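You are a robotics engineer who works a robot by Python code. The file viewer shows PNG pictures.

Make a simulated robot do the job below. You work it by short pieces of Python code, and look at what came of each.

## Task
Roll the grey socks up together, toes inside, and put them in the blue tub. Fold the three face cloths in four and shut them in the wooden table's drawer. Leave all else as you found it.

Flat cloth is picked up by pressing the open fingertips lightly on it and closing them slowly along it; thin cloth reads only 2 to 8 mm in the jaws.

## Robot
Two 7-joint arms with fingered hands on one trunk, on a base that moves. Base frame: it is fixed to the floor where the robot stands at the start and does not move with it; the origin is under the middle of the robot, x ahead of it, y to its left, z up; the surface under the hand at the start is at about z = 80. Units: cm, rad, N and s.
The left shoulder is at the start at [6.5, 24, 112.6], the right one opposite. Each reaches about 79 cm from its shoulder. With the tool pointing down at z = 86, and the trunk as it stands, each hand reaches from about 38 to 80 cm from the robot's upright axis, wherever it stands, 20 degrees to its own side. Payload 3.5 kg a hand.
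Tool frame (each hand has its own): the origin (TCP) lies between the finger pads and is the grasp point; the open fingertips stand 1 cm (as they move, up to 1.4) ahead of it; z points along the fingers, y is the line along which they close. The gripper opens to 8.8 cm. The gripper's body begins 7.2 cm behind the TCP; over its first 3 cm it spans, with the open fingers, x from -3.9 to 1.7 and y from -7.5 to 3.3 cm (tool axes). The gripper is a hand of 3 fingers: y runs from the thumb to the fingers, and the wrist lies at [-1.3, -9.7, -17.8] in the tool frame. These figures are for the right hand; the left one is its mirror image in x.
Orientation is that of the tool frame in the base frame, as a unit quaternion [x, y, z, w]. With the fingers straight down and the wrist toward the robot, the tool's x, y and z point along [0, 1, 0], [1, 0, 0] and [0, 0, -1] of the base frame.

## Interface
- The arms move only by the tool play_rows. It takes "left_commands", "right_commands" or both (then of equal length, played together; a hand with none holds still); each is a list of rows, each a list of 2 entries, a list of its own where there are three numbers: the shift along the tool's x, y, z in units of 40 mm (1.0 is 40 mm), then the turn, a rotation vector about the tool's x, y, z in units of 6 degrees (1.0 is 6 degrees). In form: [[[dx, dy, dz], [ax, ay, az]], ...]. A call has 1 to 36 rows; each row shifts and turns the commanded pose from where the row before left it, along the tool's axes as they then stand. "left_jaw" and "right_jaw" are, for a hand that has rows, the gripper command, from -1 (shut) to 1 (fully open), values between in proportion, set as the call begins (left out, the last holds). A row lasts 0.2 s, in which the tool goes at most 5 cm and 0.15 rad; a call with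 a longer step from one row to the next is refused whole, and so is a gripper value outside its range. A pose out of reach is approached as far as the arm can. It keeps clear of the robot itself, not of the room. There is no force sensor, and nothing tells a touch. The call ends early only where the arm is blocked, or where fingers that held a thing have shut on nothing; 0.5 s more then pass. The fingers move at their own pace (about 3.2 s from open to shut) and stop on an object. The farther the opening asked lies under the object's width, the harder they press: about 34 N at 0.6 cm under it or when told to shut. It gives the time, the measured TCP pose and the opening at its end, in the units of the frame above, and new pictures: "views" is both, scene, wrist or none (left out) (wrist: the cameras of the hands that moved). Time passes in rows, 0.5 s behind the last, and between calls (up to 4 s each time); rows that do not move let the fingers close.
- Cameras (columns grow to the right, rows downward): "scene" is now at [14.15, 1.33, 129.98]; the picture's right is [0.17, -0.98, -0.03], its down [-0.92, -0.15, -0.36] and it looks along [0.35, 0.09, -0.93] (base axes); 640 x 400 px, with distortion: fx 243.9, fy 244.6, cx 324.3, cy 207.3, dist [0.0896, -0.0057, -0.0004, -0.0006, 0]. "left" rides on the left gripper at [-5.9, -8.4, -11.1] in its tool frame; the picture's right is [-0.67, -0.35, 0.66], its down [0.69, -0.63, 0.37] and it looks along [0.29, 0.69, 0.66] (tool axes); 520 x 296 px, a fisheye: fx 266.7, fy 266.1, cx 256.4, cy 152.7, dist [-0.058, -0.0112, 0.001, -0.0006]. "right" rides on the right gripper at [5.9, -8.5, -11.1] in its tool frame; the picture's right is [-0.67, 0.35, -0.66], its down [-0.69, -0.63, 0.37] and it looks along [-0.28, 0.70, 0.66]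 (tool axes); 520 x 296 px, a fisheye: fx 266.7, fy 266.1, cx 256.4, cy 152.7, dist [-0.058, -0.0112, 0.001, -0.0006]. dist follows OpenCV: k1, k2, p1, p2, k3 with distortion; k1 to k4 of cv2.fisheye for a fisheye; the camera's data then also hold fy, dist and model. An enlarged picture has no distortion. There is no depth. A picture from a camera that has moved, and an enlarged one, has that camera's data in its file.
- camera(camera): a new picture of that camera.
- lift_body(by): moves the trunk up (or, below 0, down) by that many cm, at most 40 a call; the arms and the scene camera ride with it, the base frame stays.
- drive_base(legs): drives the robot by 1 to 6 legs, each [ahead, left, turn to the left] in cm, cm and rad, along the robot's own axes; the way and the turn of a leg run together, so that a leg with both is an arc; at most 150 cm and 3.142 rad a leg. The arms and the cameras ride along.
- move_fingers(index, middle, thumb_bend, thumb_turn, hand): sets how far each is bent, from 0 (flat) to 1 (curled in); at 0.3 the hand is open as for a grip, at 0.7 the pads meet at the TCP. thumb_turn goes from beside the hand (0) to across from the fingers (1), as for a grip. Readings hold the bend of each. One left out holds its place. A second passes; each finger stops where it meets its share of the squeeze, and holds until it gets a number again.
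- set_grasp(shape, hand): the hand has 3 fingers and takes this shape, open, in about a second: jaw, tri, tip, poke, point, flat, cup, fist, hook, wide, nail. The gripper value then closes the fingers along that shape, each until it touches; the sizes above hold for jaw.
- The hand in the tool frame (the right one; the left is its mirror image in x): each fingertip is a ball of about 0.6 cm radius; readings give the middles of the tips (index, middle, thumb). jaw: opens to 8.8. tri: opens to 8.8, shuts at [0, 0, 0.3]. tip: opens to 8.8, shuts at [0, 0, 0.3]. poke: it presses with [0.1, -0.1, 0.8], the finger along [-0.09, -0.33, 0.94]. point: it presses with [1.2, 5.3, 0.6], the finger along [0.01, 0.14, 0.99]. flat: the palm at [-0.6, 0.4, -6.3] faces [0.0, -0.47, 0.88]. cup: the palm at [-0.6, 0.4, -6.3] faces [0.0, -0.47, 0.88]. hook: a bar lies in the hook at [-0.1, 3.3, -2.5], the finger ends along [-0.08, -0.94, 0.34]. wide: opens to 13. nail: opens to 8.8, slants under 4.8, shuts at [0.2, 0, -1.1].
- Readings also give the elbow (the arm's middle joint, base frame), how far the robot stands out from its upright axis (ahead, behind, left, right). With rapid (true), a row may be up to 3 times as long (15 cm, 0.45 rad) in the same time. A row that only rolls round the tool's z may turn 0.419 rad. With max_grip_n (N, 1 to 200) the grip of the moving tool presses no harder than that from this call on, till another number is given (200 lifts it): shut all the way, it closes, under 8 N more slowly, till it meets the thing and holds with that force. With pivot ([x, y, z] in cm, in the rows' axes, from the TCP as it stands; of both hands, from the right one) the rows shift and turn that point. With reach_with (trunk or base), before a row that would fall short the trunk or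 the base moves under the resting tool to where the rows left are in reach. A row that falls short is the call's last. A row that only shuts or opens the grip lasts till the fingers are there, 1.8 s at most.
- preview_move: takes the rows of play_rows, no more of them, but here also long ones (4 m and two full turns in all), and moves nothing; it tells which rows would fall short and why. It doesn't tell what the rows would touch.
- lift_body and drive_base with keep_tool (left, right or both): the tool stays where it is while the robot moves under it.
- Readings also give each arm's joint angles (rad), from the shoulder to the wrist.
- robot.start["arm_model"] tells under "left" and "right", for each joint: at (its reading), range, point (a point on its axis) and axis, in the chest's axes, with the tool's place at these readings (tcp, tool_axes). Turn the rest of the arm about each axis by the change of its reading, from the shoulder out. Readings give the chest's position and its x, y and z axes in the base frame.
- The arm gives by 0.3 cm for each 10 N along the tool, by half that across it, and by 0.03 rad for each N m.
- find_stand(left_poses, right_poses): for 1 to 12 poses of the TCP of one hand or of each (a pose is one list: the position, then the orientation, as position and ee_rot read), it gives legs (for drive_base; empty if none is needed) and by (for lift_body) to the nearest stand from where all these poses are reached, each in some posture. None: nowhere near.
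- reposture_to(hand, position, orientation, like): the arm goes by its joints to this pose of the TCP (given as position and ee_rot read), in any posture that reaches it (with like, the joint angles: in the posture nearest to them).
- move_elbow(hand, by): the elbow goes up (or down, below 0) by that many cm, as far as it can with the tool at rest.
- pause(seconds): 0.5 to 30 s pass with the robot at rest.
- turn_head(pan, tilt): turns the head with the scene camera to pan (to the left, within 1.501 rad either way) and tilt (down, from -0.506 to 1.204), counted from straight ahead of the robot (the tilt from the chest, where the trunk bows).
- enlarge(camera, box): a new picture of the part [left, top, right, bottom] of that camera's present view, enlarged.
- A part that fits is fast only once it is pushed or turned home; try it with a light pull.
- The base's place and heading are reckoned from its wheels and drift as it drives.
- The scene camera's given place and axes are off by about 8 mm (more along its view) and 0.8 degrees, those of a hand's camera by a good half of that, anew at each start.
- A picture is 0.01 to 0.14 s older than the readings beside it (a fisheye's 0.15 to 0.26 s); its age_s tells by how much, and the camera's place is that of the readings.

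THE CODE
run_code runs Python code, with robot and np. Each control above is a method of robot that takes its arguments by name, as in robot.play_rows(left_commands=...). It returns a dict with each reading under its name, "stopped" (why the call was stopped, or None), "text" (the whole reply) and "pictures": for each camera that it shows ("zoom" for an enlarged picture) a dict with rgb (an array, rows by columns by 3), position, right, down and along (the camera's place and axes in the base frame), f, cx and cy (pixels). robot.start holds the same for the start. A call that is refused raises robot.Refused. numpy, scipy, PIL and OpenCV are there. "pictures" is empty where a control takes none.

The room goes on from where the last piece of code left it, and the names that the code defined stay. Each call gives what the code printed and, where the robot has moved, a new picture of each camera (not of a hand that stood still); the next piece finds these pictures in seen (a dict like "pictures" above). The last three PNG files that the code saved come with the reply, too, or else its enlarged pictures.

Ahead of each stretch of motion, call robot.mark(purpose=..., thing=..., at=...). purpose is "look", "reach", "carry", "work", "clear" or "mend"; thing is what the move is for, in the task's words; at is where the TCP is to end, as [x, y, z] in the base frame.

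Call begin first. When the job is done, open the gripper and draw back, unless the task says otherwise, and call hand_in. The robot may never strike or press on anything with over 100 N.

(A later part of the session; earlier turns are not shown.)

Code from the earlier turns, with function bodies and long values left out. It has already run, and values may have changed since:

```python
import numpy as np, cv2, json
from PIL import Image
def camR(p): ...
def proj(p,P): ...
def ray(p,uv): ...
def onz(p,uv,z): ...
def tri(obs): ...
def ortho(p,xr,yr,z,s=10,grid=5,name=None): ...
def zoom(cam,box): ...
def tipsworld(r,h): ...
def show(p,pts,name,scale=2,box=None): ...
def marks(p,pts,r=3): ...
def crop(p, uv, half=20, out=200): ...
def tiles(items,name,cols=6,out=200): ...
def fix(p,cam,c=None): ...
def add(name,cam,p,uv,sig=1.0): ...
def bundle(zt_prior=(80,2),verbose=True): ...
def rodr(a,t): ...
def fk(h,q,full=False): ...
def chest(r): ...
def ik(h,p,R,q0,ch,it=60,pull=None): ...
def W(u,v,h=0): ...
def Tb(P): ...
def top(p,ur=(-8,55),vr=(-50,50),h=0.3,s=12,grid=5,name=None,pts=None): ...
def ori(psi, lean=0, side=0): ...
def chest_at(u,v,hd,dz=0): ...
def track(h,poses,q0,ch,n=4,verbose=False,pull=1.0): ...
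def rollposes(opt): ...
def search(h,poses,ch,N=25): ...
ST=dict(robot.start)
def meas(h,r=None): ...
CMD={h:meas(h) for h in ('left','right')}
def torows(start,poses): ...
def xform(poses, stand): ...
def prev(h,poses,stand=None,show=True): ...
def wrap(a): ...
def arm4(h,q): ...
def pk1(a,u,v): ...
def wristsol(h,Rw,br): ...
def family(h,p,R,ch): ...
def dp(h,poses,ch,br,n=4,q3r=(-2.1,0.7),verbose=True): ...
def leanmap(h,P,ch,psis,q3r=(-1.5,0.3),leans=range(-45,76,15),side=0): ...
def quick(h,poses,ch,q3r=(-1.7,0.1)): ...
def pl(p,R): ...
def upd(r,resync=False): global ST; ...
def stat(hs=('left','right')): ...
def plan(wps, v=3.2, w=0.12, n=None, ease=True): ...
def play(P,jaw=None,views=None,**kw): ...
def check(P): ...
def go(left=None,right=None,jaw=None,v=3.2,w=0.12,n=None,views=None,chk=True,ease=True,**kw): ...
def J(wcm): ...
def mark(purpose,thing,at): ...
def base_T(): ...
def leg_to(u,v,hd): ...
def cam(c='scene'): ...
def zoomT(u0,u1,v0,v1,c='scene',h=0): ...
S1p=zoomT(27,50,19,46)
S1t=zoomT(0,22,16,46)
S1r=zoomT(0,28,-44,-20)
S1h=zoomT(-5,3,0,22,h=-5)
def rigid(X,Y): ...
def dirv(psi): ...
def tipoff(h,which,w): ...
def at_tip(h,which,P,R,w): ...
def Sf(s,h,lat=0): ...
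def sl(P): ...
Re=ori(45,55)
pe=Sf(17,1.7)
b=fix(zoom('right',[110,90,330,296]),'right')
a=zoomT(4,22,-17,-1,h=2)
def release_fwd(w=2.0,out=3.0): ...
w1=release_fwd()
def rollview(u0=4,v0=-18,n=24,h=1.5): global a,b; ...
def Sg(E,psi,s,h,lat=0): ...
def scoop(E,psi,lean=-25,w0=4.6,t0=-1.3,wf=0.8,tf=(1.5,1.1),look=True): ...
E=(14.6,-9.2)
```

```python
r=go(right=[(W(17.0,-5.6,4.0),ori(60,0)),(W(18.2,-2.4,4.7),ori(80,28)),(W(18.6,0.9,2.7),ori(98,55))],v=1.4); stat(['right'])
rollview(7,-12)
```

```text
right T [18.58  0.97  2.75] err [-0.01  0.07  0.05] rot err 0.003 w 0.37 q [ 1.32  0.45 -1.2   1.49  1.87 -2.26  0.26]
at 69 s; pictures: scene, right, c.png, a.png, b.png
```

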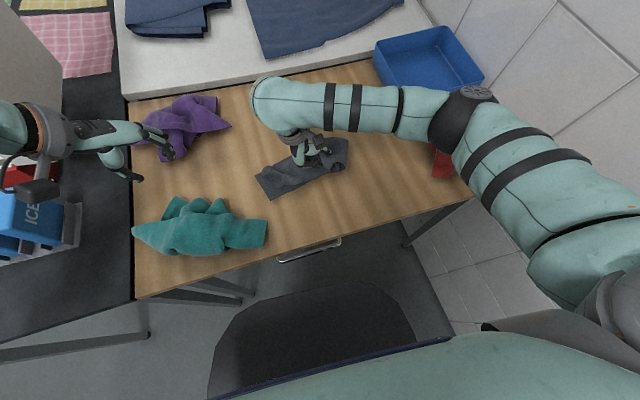

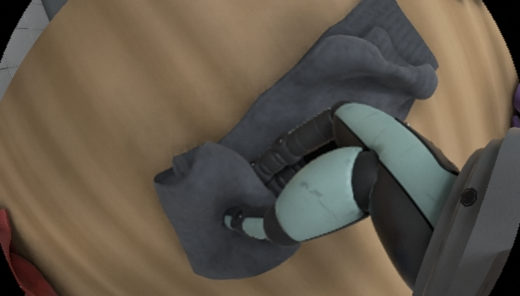

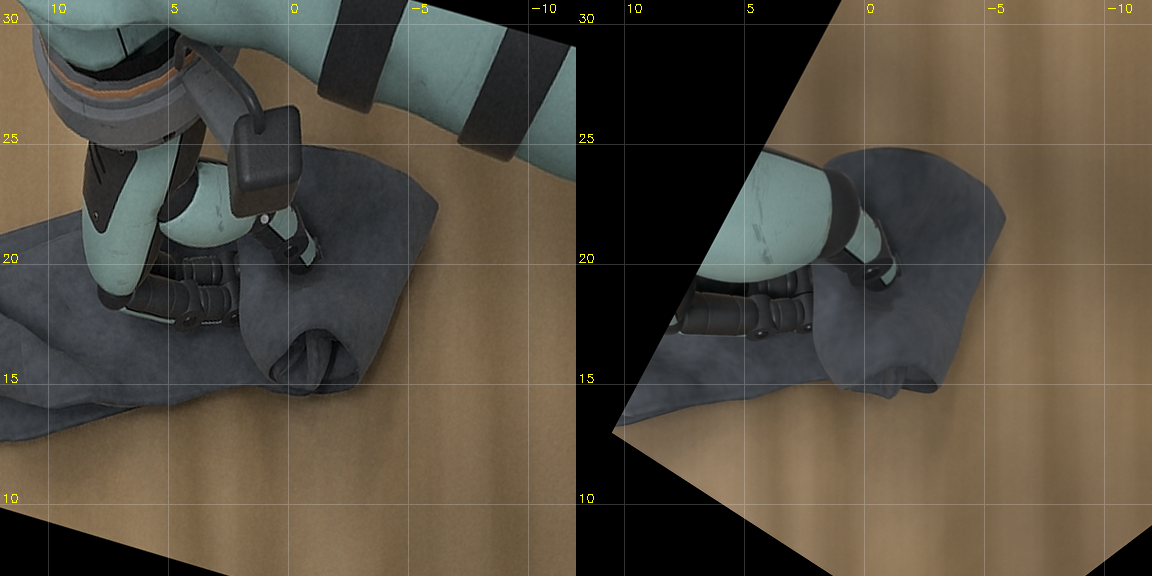

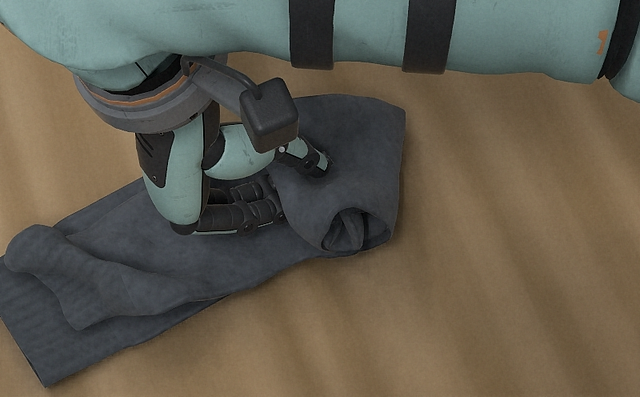

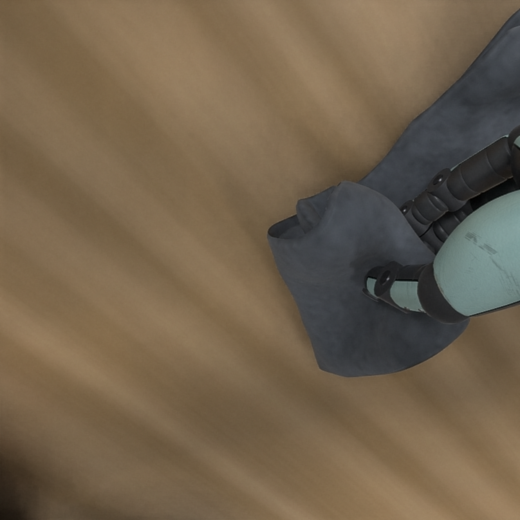

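```python
r=go(right=[(W(18.5,2.2,1.9),ori(102,57))],v=1.0)
w1=release_fwd(w=2.2)
r=go(right=[w1],v=1.5,ease=False)
r=go(right=[(W(18.5,4,8.5),ori(96,30)),(W(19,-1,8),ori(85,-15))],jaw={'right':J(6.0)}); stat(['right'])
rollview(7,-12)
```

```text
right T [19.   -0.91  8.06] err [0.01 0.08 0.06] rot err 0.002 w 6.12 q [ 0.75  0.63 -0.31  1.64  2.09 -1.73 -0.4 ]
at 77 s; pictures: scene, right, c.png, a.png, b.png
```

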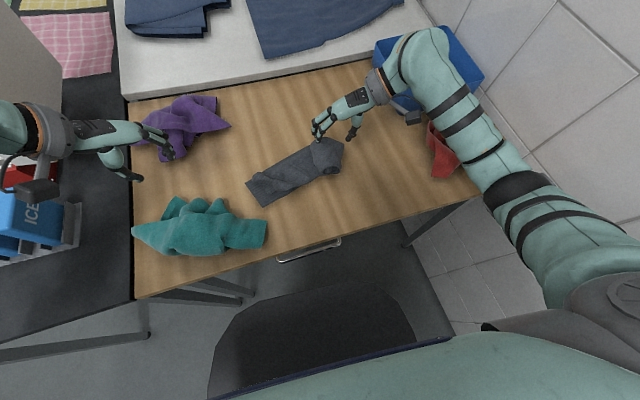

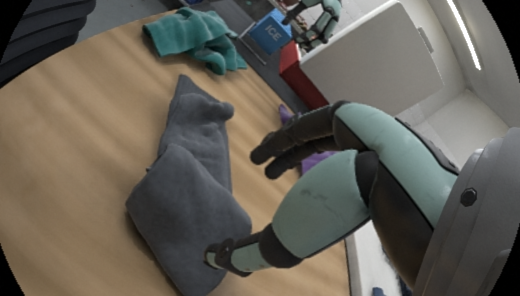

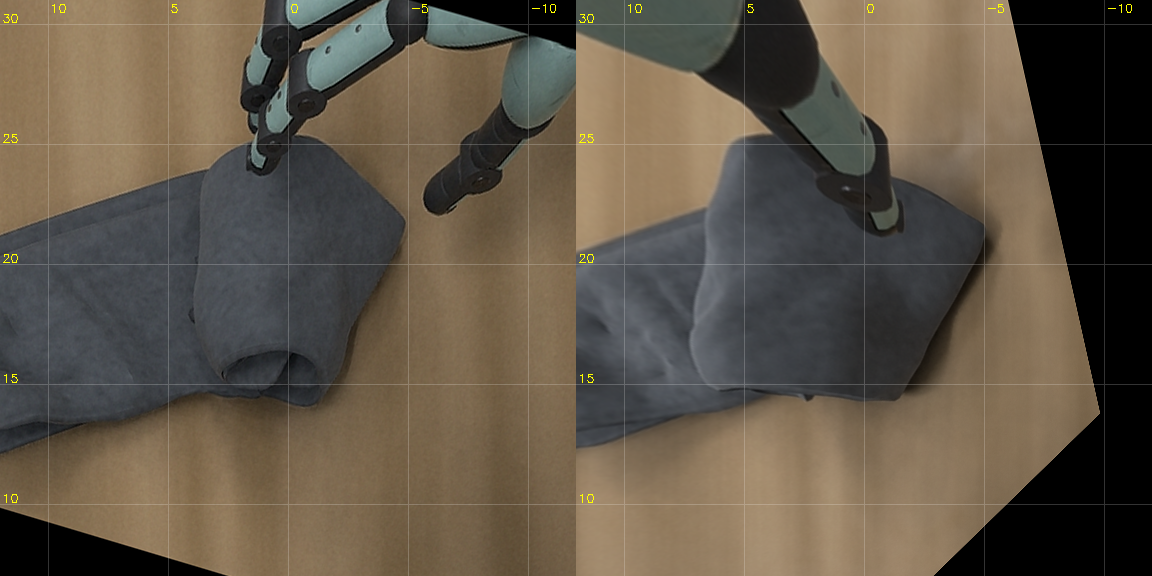

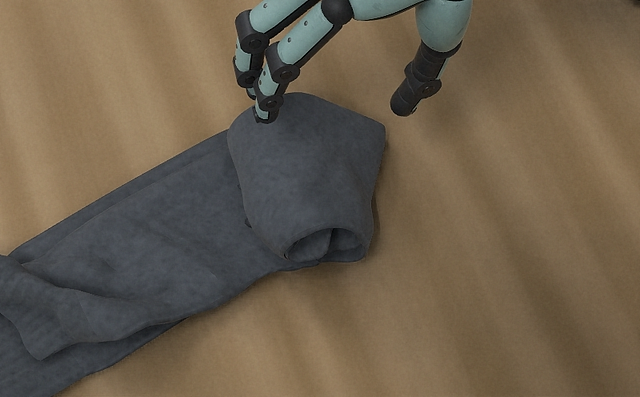

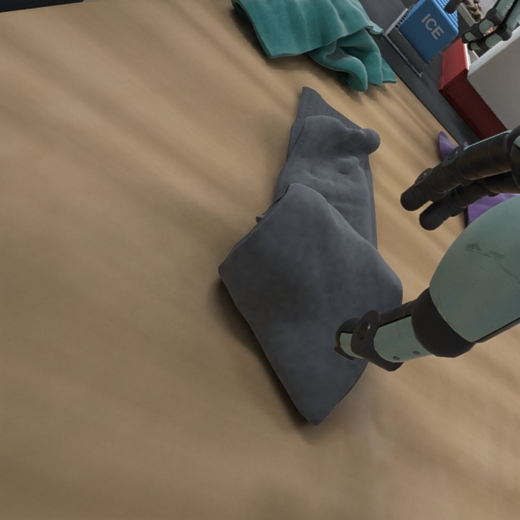

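```python
S3=zoomT(5,28,-8,26,h=1); top(S3,ur=(4,30),vr=(-10,28),s=24,h=0.5,name='d.png')
mark('work','grey socks',W(16.8,9.3,3))
scoop((18.5,-3.1),80,lean=-25,w0=6.0,t0=-1.4,wf=1.0,tf=(2.1,1.25))
rollview(7,-10)
Image.open('d.png').save('c.png')
```

```text
right T [18.97 -0.16  2.01] err [-0.05  0.    0.07] rot err 0.002 w 0.77 q [ 0.58  0.5  -0.22  1.55  2.02 -1.59 -0.66]
at 81 s; pictures: scene, right, a.png, b.png, c.png
```

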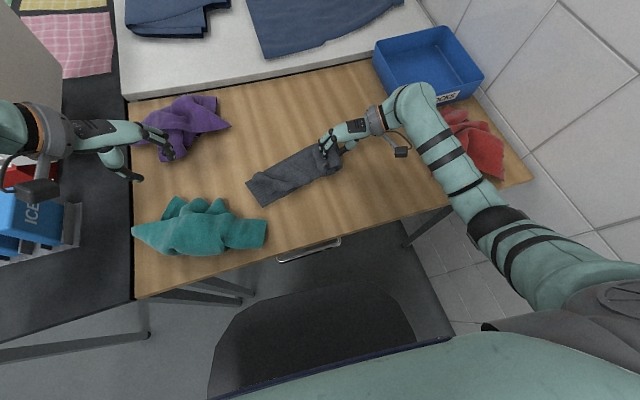

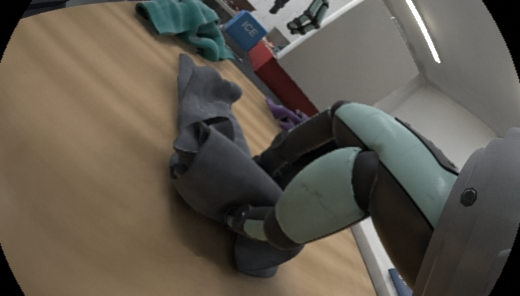

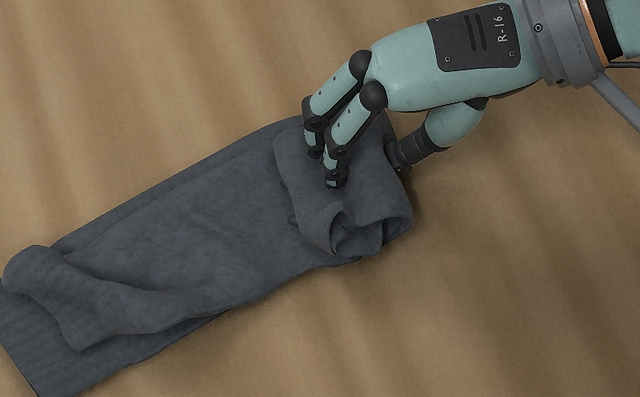

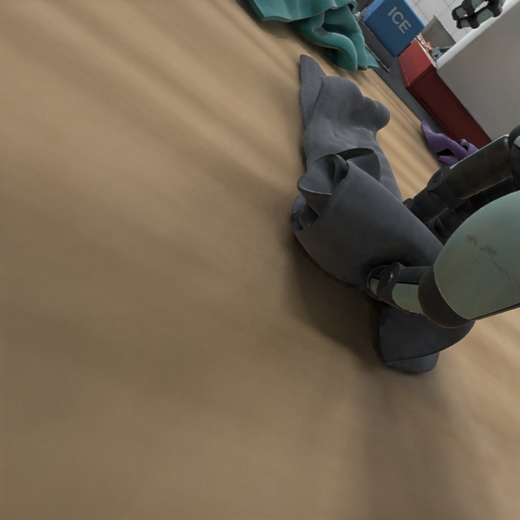

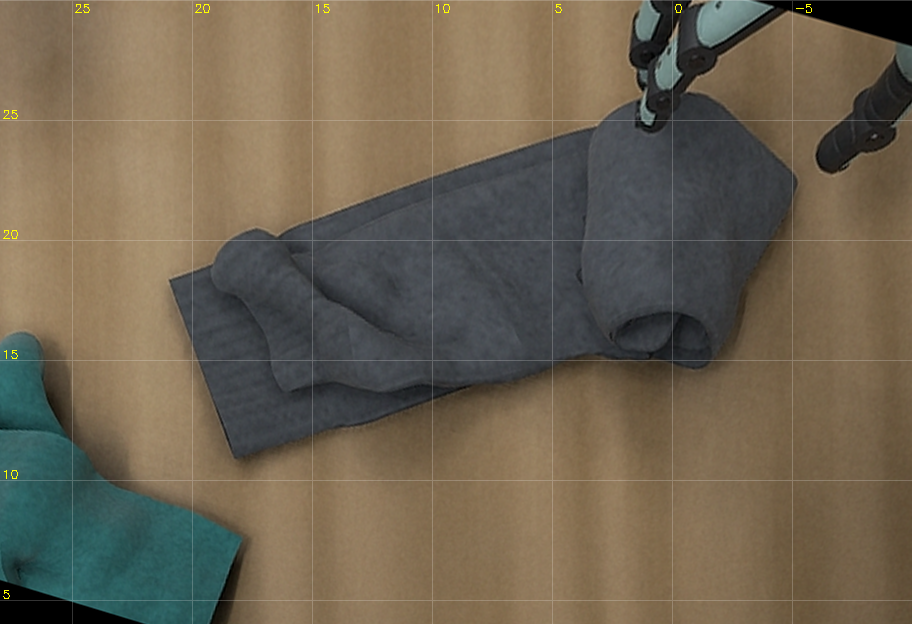

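```python
r=go(right=[(W(19.3,1.8,4.6),ori(92,0)),(W(18.8,5.2,5.4),ori(104,28)),(W(17.8,8.8,2.9),ori(112,55))],v=1.4); stat(['right'])
rollview(6,-4)
```

```text
right T [17.77  8.86  2.86] err [-0.02  0.06 -0.04] rot err 0.005 w 0.64 q [ 1.34  0.25 -1.21  1.43  1.81 -2.3   0.15]
at 85 s; pictures: scene, right, c.png, a.png, b.png
```

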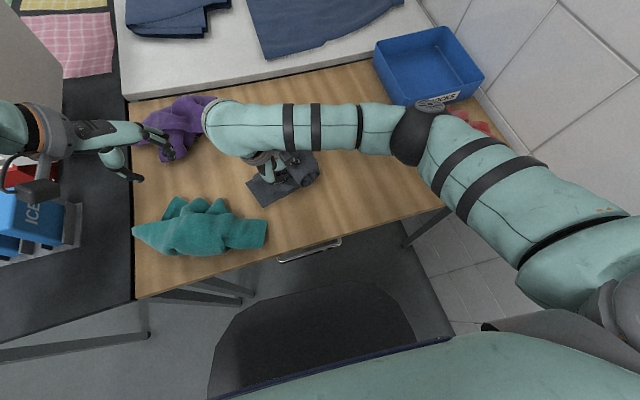

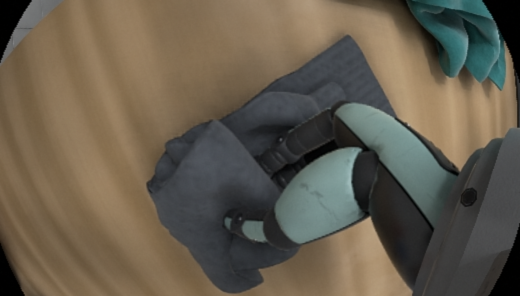

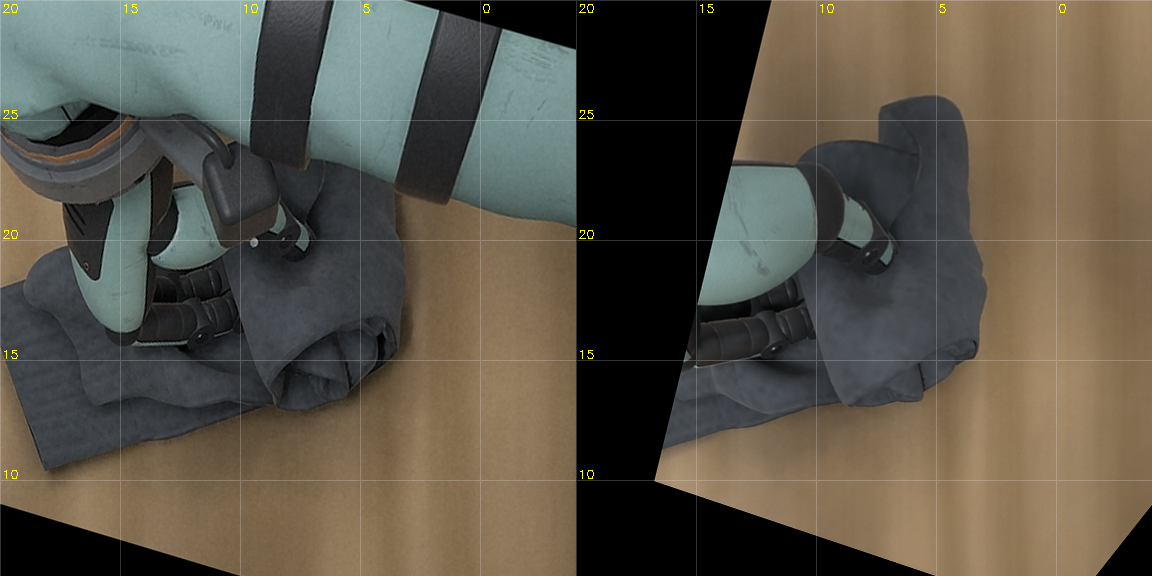

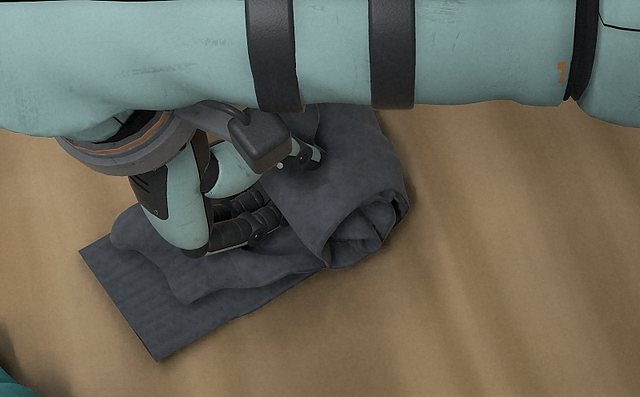

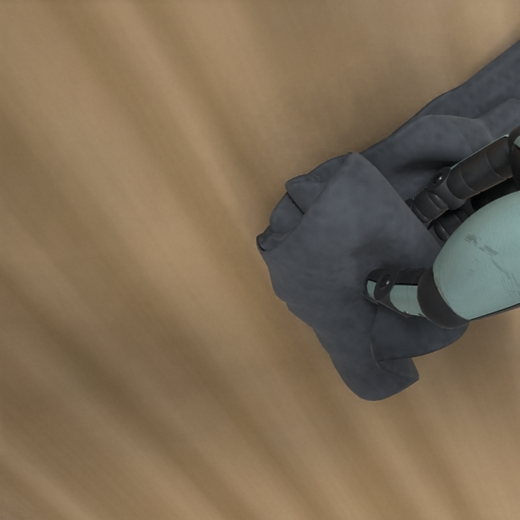

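```python
r=go(right=[(W(17.6,9.6,2.0),ori(112,57))],v=1.0)
w1=release_fwd(w=2.4)
r=go(right=[w1],v=1.5,ease=False)
r=go(right=[(W(17,11.5,9),ori(108,30)),(W(18.5,6.5,8.5),ori(102,-15))],jaw={'right':J(6.2)}); stat(['right'])
rollview(6,-2)
```

```text
right T [18.48  6.53  8.48] err [-0.02  0.04 -0.02] rot err 0.003 w 6.18 q [ 0.91  0.45 -0.4   1.49  2.19 -1.92 -0.45]
at 92 s; pictures: scene, right, c.png, a.png, b.png
```

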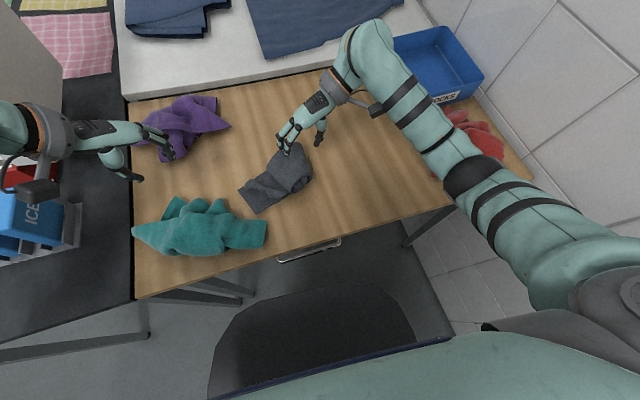

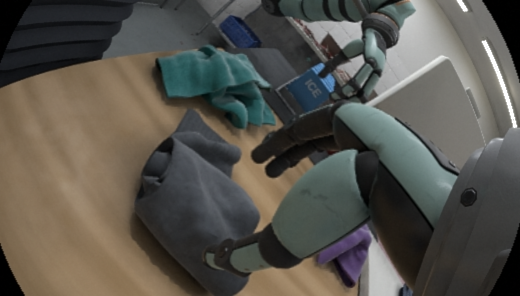

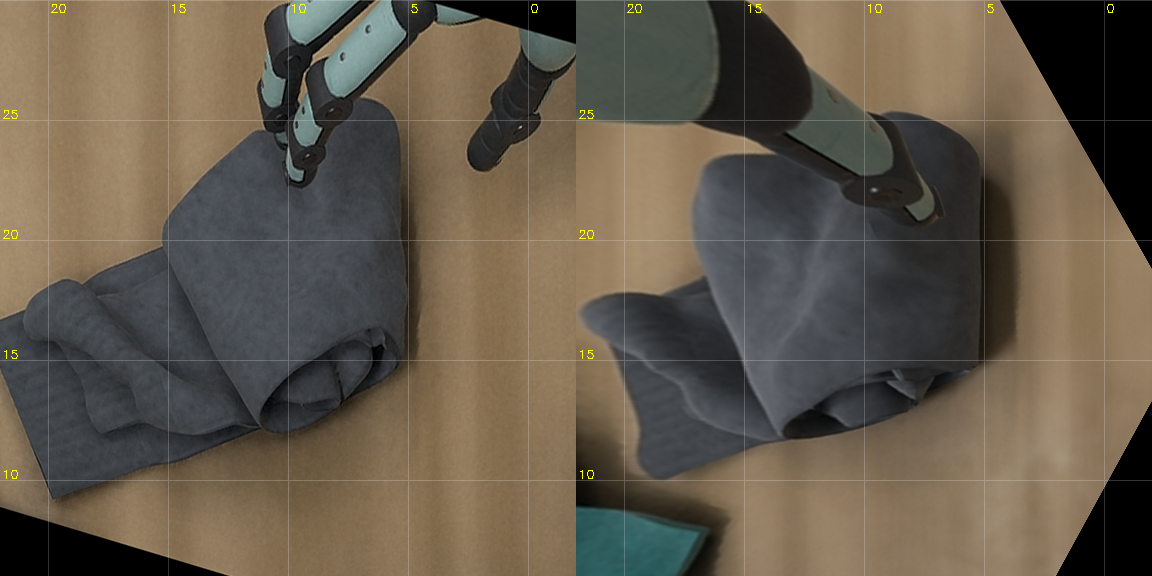

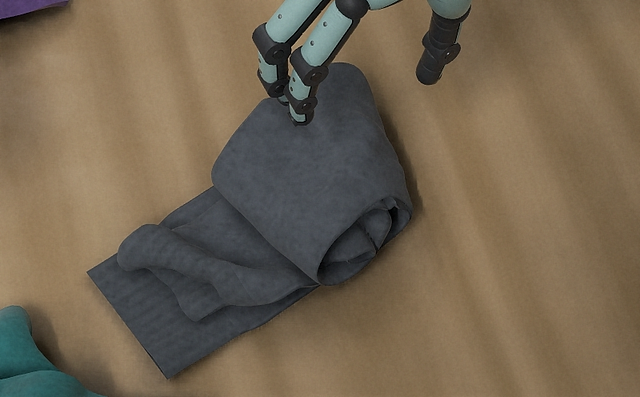

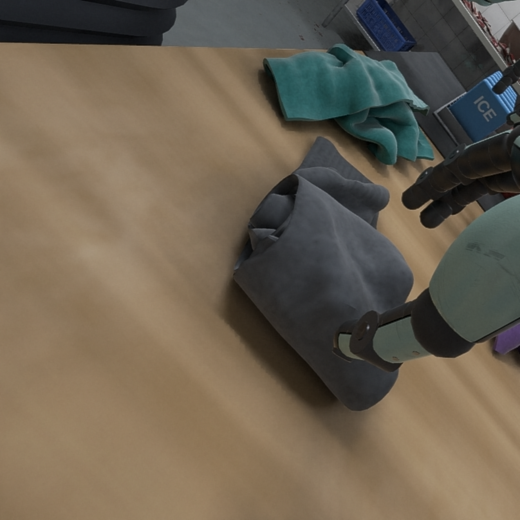

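```python
mark('work','grey socks',W(16,14.5,2.5))
scoop((18.8,5.2),97,lean=-25,w0=6.6,t0=-1.4,wf=1.1,tf=(2.3,1.3))
rollview(6,-2)
```

```text
right T [18.37  8.38  2.01] err [-0.04 -0.03 -0.01] rot err 0.004 w 0.57 q [ 0.74  0.31 -0.3   1.38  2.07 -1.8  -0.68]
at 96 s; pictures: scene, right, c.png, a.png, b.png
```

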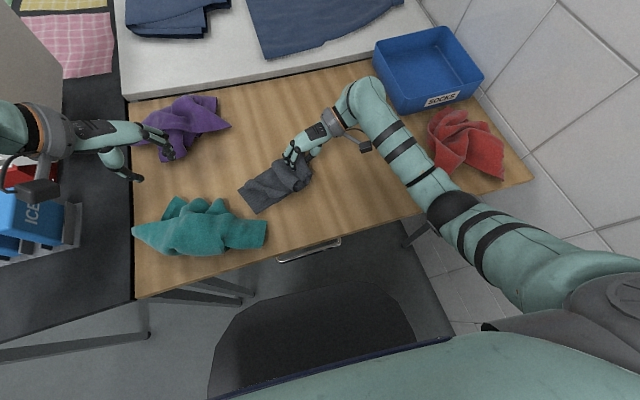

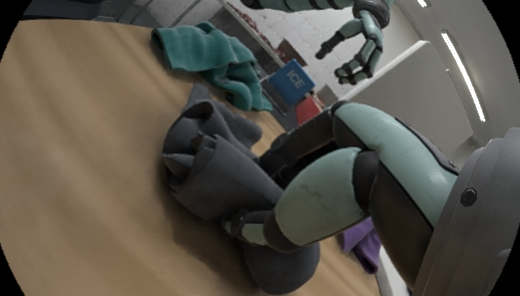

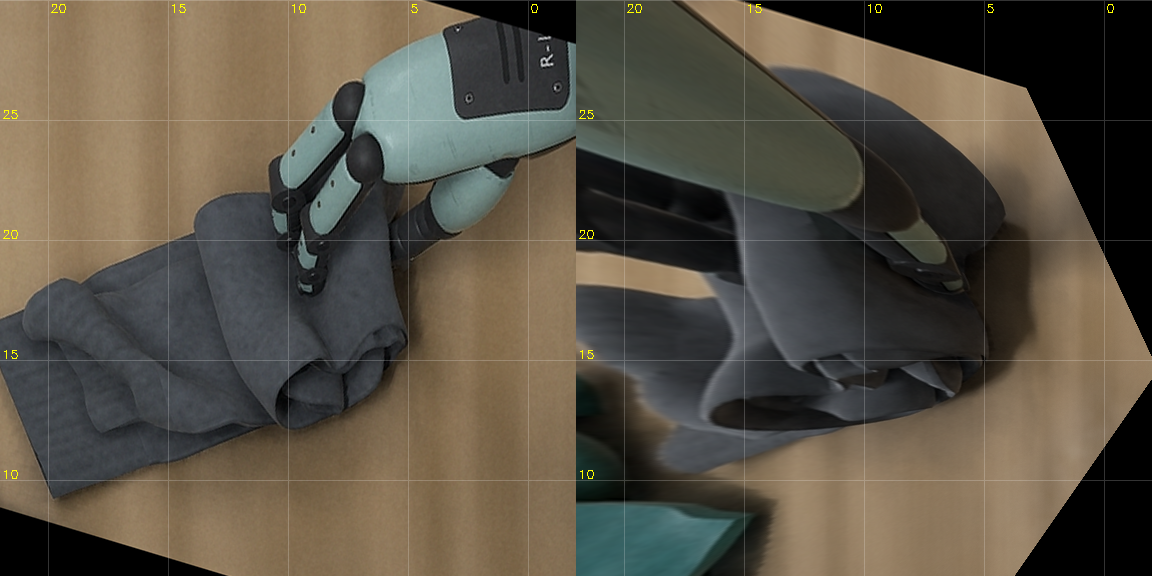

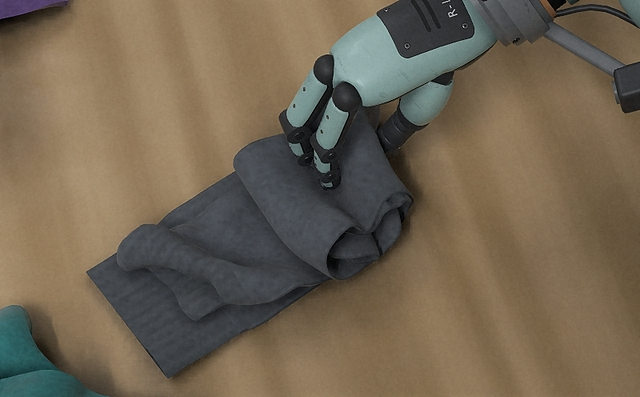

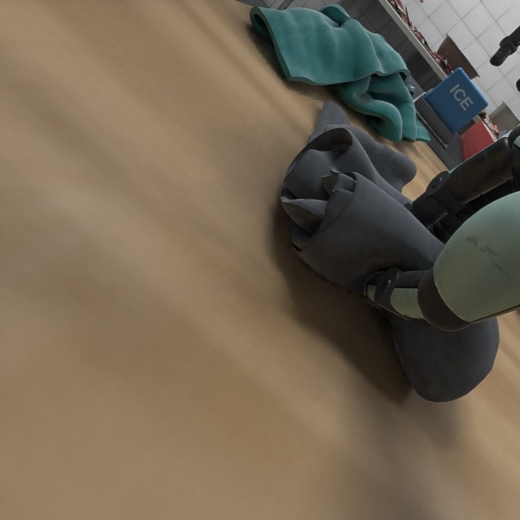

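```python
r=go(right=[(W(18.6,9.4,4.8),ori(105,0)),(W(17.8,11.8,5.8),ori(114,28)),(W(16.2,15.2,3.0),ori(120,55))],v=1.4); stat(['right'])
rollview(4,2)
```

```text
right T [16.2  15.25  2.99] err [ 0.01  0.05 -0.01] rot err 0.007 w 0.51 q [ 1.37  0.08 -1.21  1.34  1.78 -2.32  0.1 ]
at 100 s; pictures: scene, right, c.png, a.png, b.png
```

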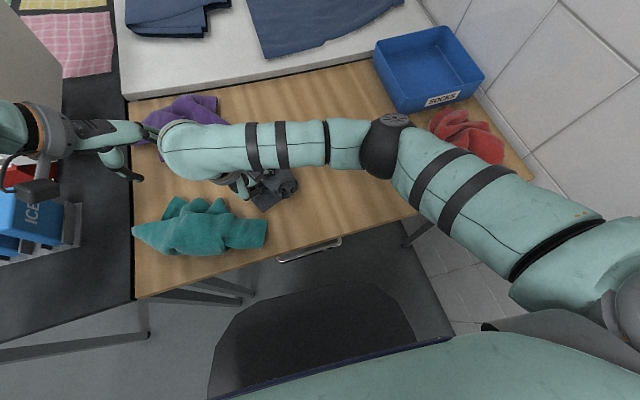

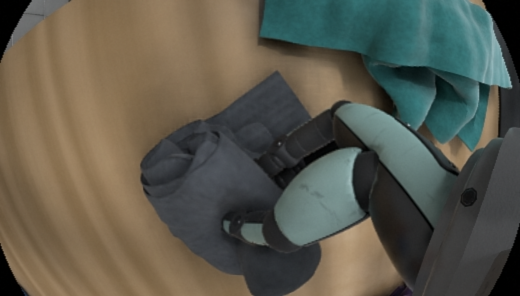

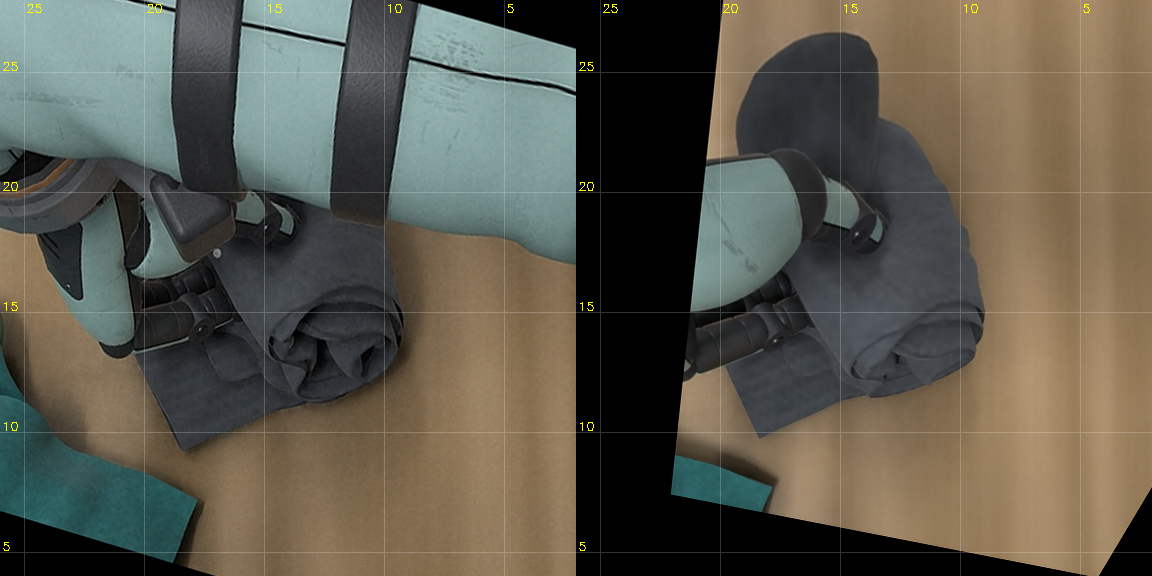

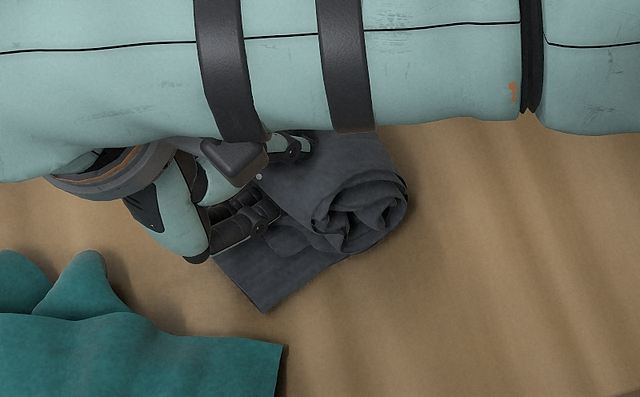

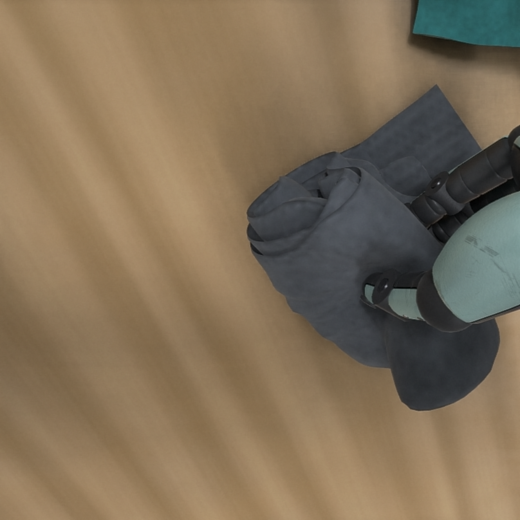

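```python
r=go(right=[(W(15.8,16.1,2.2),ori(120,57))],v=1.0)
w1=release_fwd(w=2.6)
r=go(right=[w1],v=1.5,ease=False)
r=go(right=[(W(15,18,9.5),ori(116,30)),(W(17,12.5,9),ori(112,-15))],jaw={'right':J(6.6)}); stat(['right'])
rollview(4,2)
```

```text
right T [16.95 12.54  9.03] err [-0.05  0.05  0.03] rot err 0.003 w 6.71 q [ 0.98  0.3  -0.45  1.42  2.21 -2.02 -0.44]
at 106 s; pictures: scene, right, c.png, a.png, b.png
```

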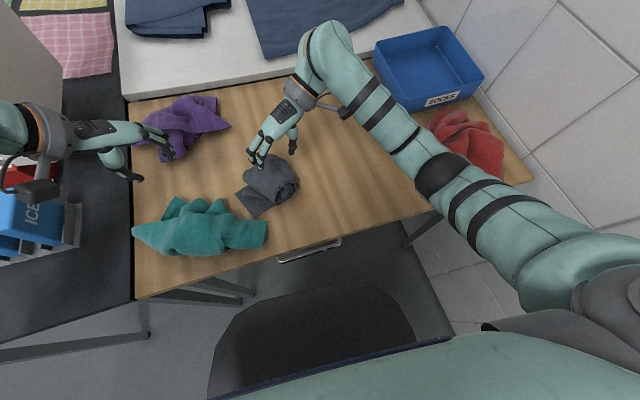

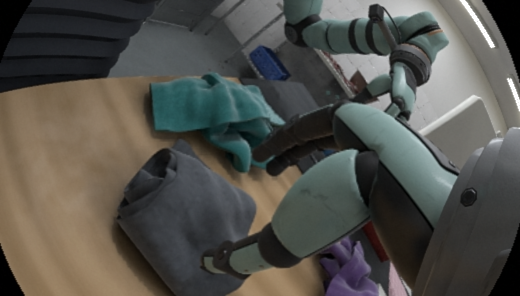

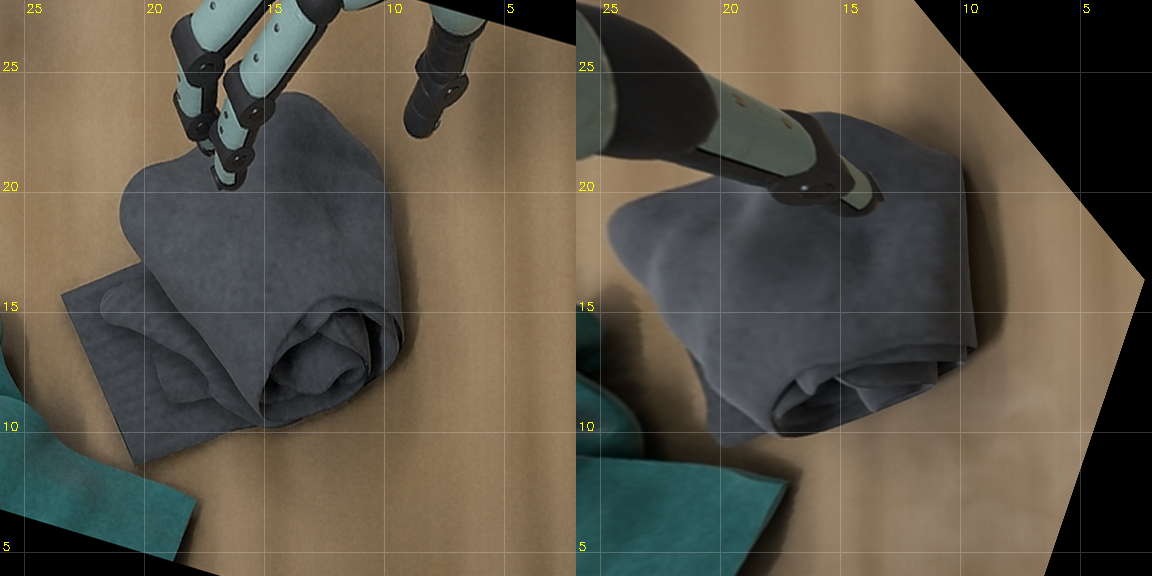

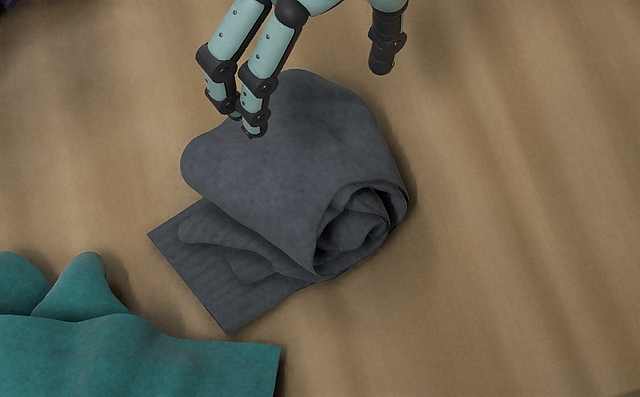

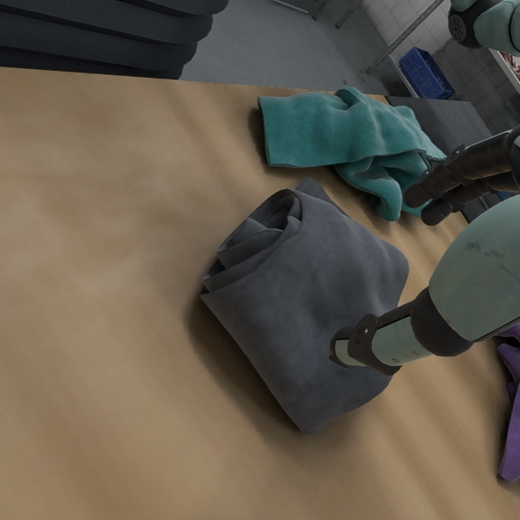

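```python
mark('work','grey socks',W(17,14,2.5))
scoop((17.0,9.5),104,lean=-25,w0=6.8,t0=-1.4,wf=1.3,tf=(2.2,1.3))
r=go(right=[(W(17.2,11.6,5.5),ori(110,0)),(W(18,10,6.6),ori(116,26)),(W(16.8,13.4,3.2),ori(120,55))],v=1.4); stat(['right'])
rollview(4,0)
```

```text
right T [16.23 12.64  2.1 ] err [0.01 0.01 0.04] rot err 0.004 w 0.75 q [ 0.77  0.22 -0.35  1.37  2.08 -1.87 -0.66]
right T [16.79 13.5   3.15] err [ 0.    0.1  -0.05] rot err 0.012 w 0.81 q [ 1.36  0.13 -1.21  1.38  1.78 -2.31  0.09]
at 114 s; pictures: scene, right, c.png, a.png, b.png
```

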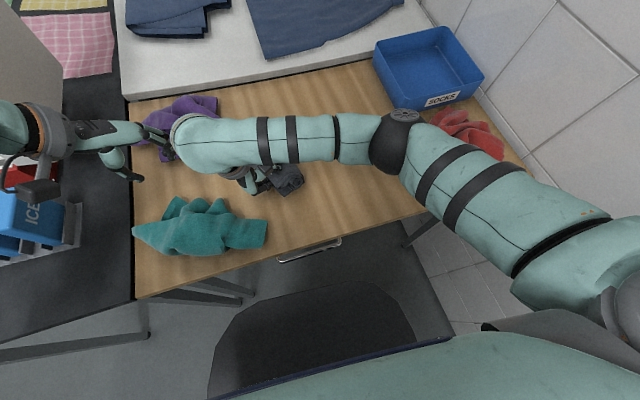

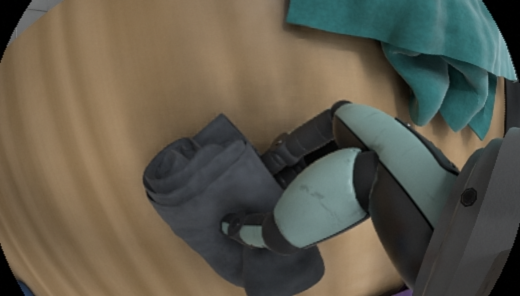

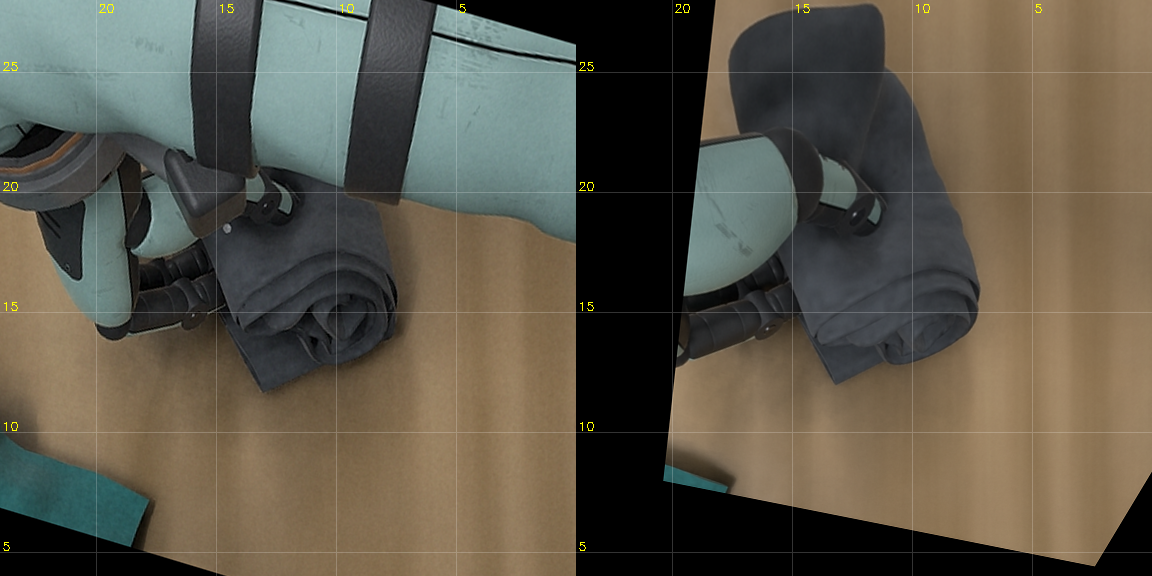

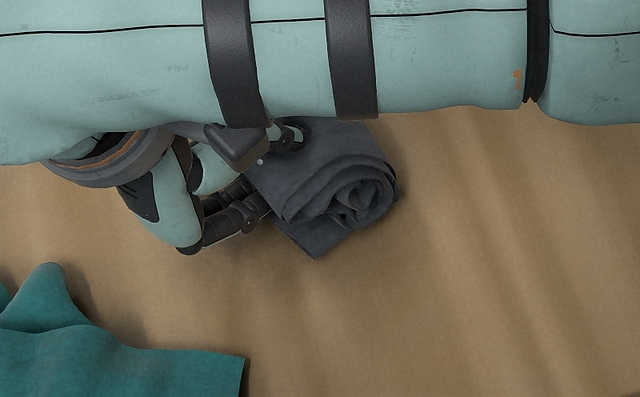

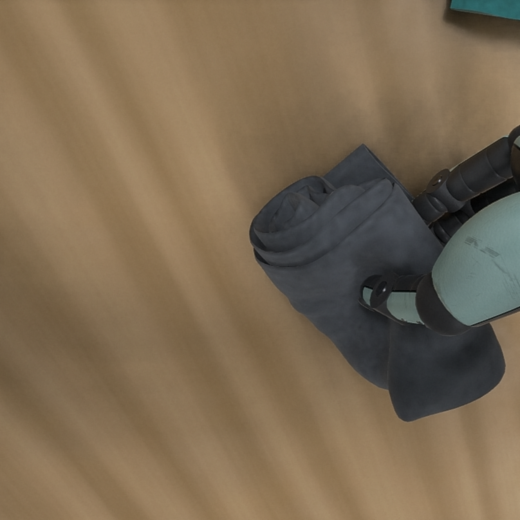

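```python
r=go(right=[(W(16.0,14.9,2.1),ori(120,57))],v=1.0)
w1=release_fwd(w=2.8)
r=go(right=[w1],v=1.5,ease=False)
r=go(right=[(W(15.5,17,9.5),ori(118,30)),(W(17,12.5,9.5),ori(116,-5))],jaw={'right':1}); stat(['right'])
rollview(4,0)
Stub2=zoomT(24,52,-50,-20,h=4)
```

```text
right T [16.9  12.54  9.47] err [-0.09  0.06 -0.03] rot err 0.006 w 8.03 q [ 1.07  0.32 -0.54  1.44  2.19 -2.08 -0.38]
at 123 s; pictures: scene, right, c.png, a.png, b.png
```

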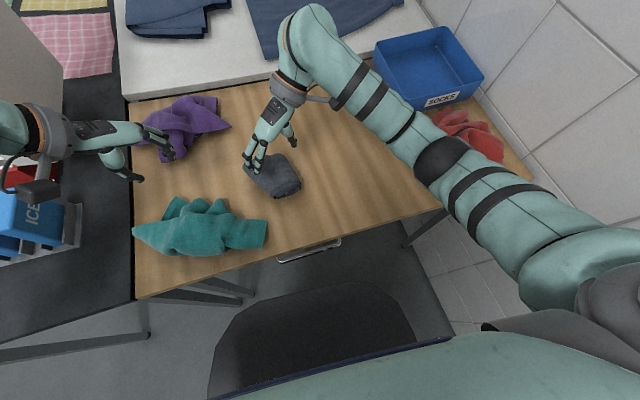

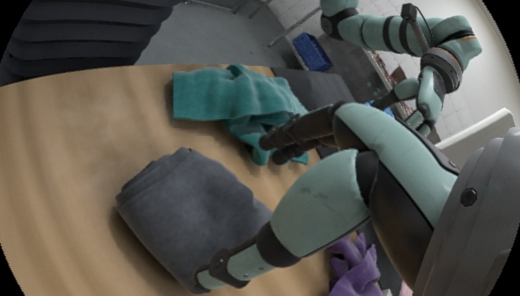

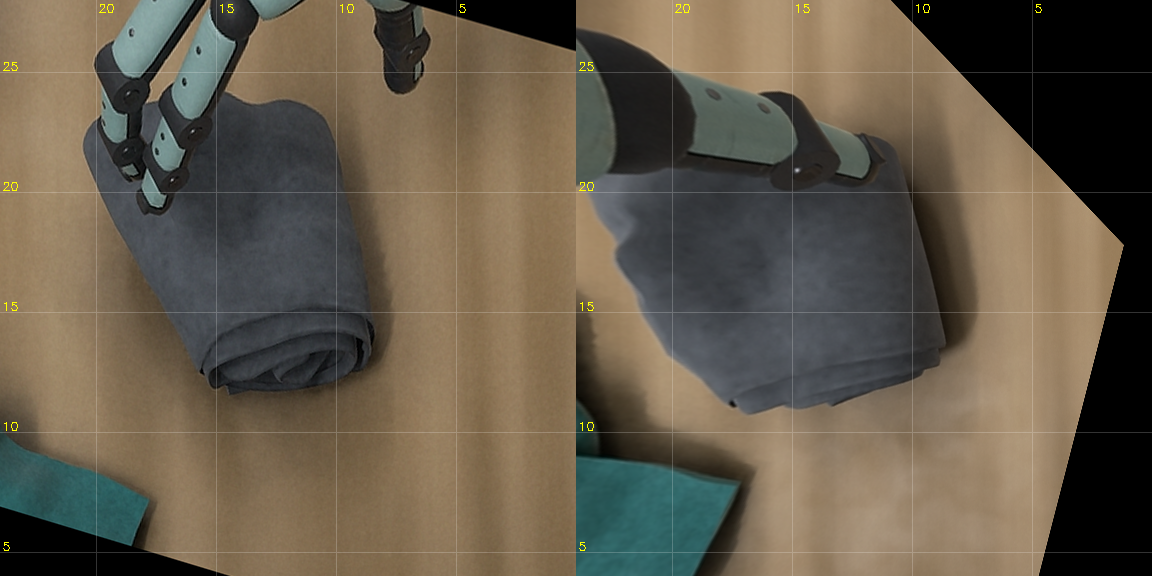

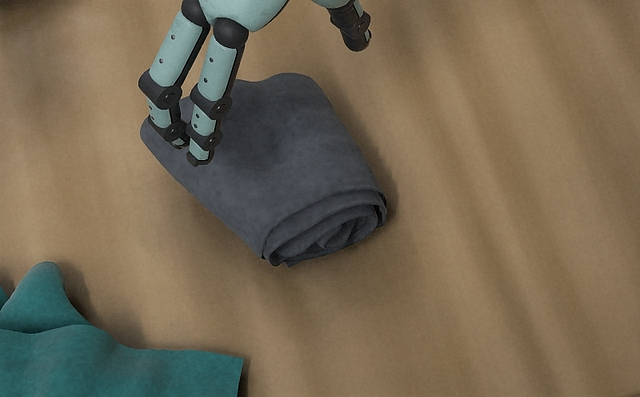

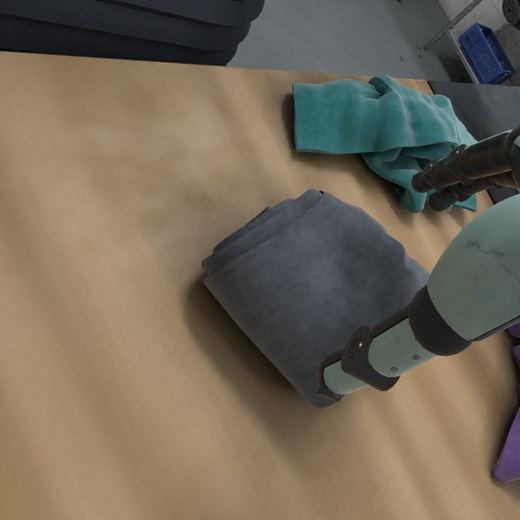

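```python
Image.fromarray(Stub2['rgb']).save('a.png')
Image.fromarray(np.vstack([np.hstack([S1p['rgb'],S1t['rgb']]),np.hstack([S1r['rgb'],S1h['rgb']])])).save('b.png')
```

```text
at 123 s; pictures: a.png, b.png
```

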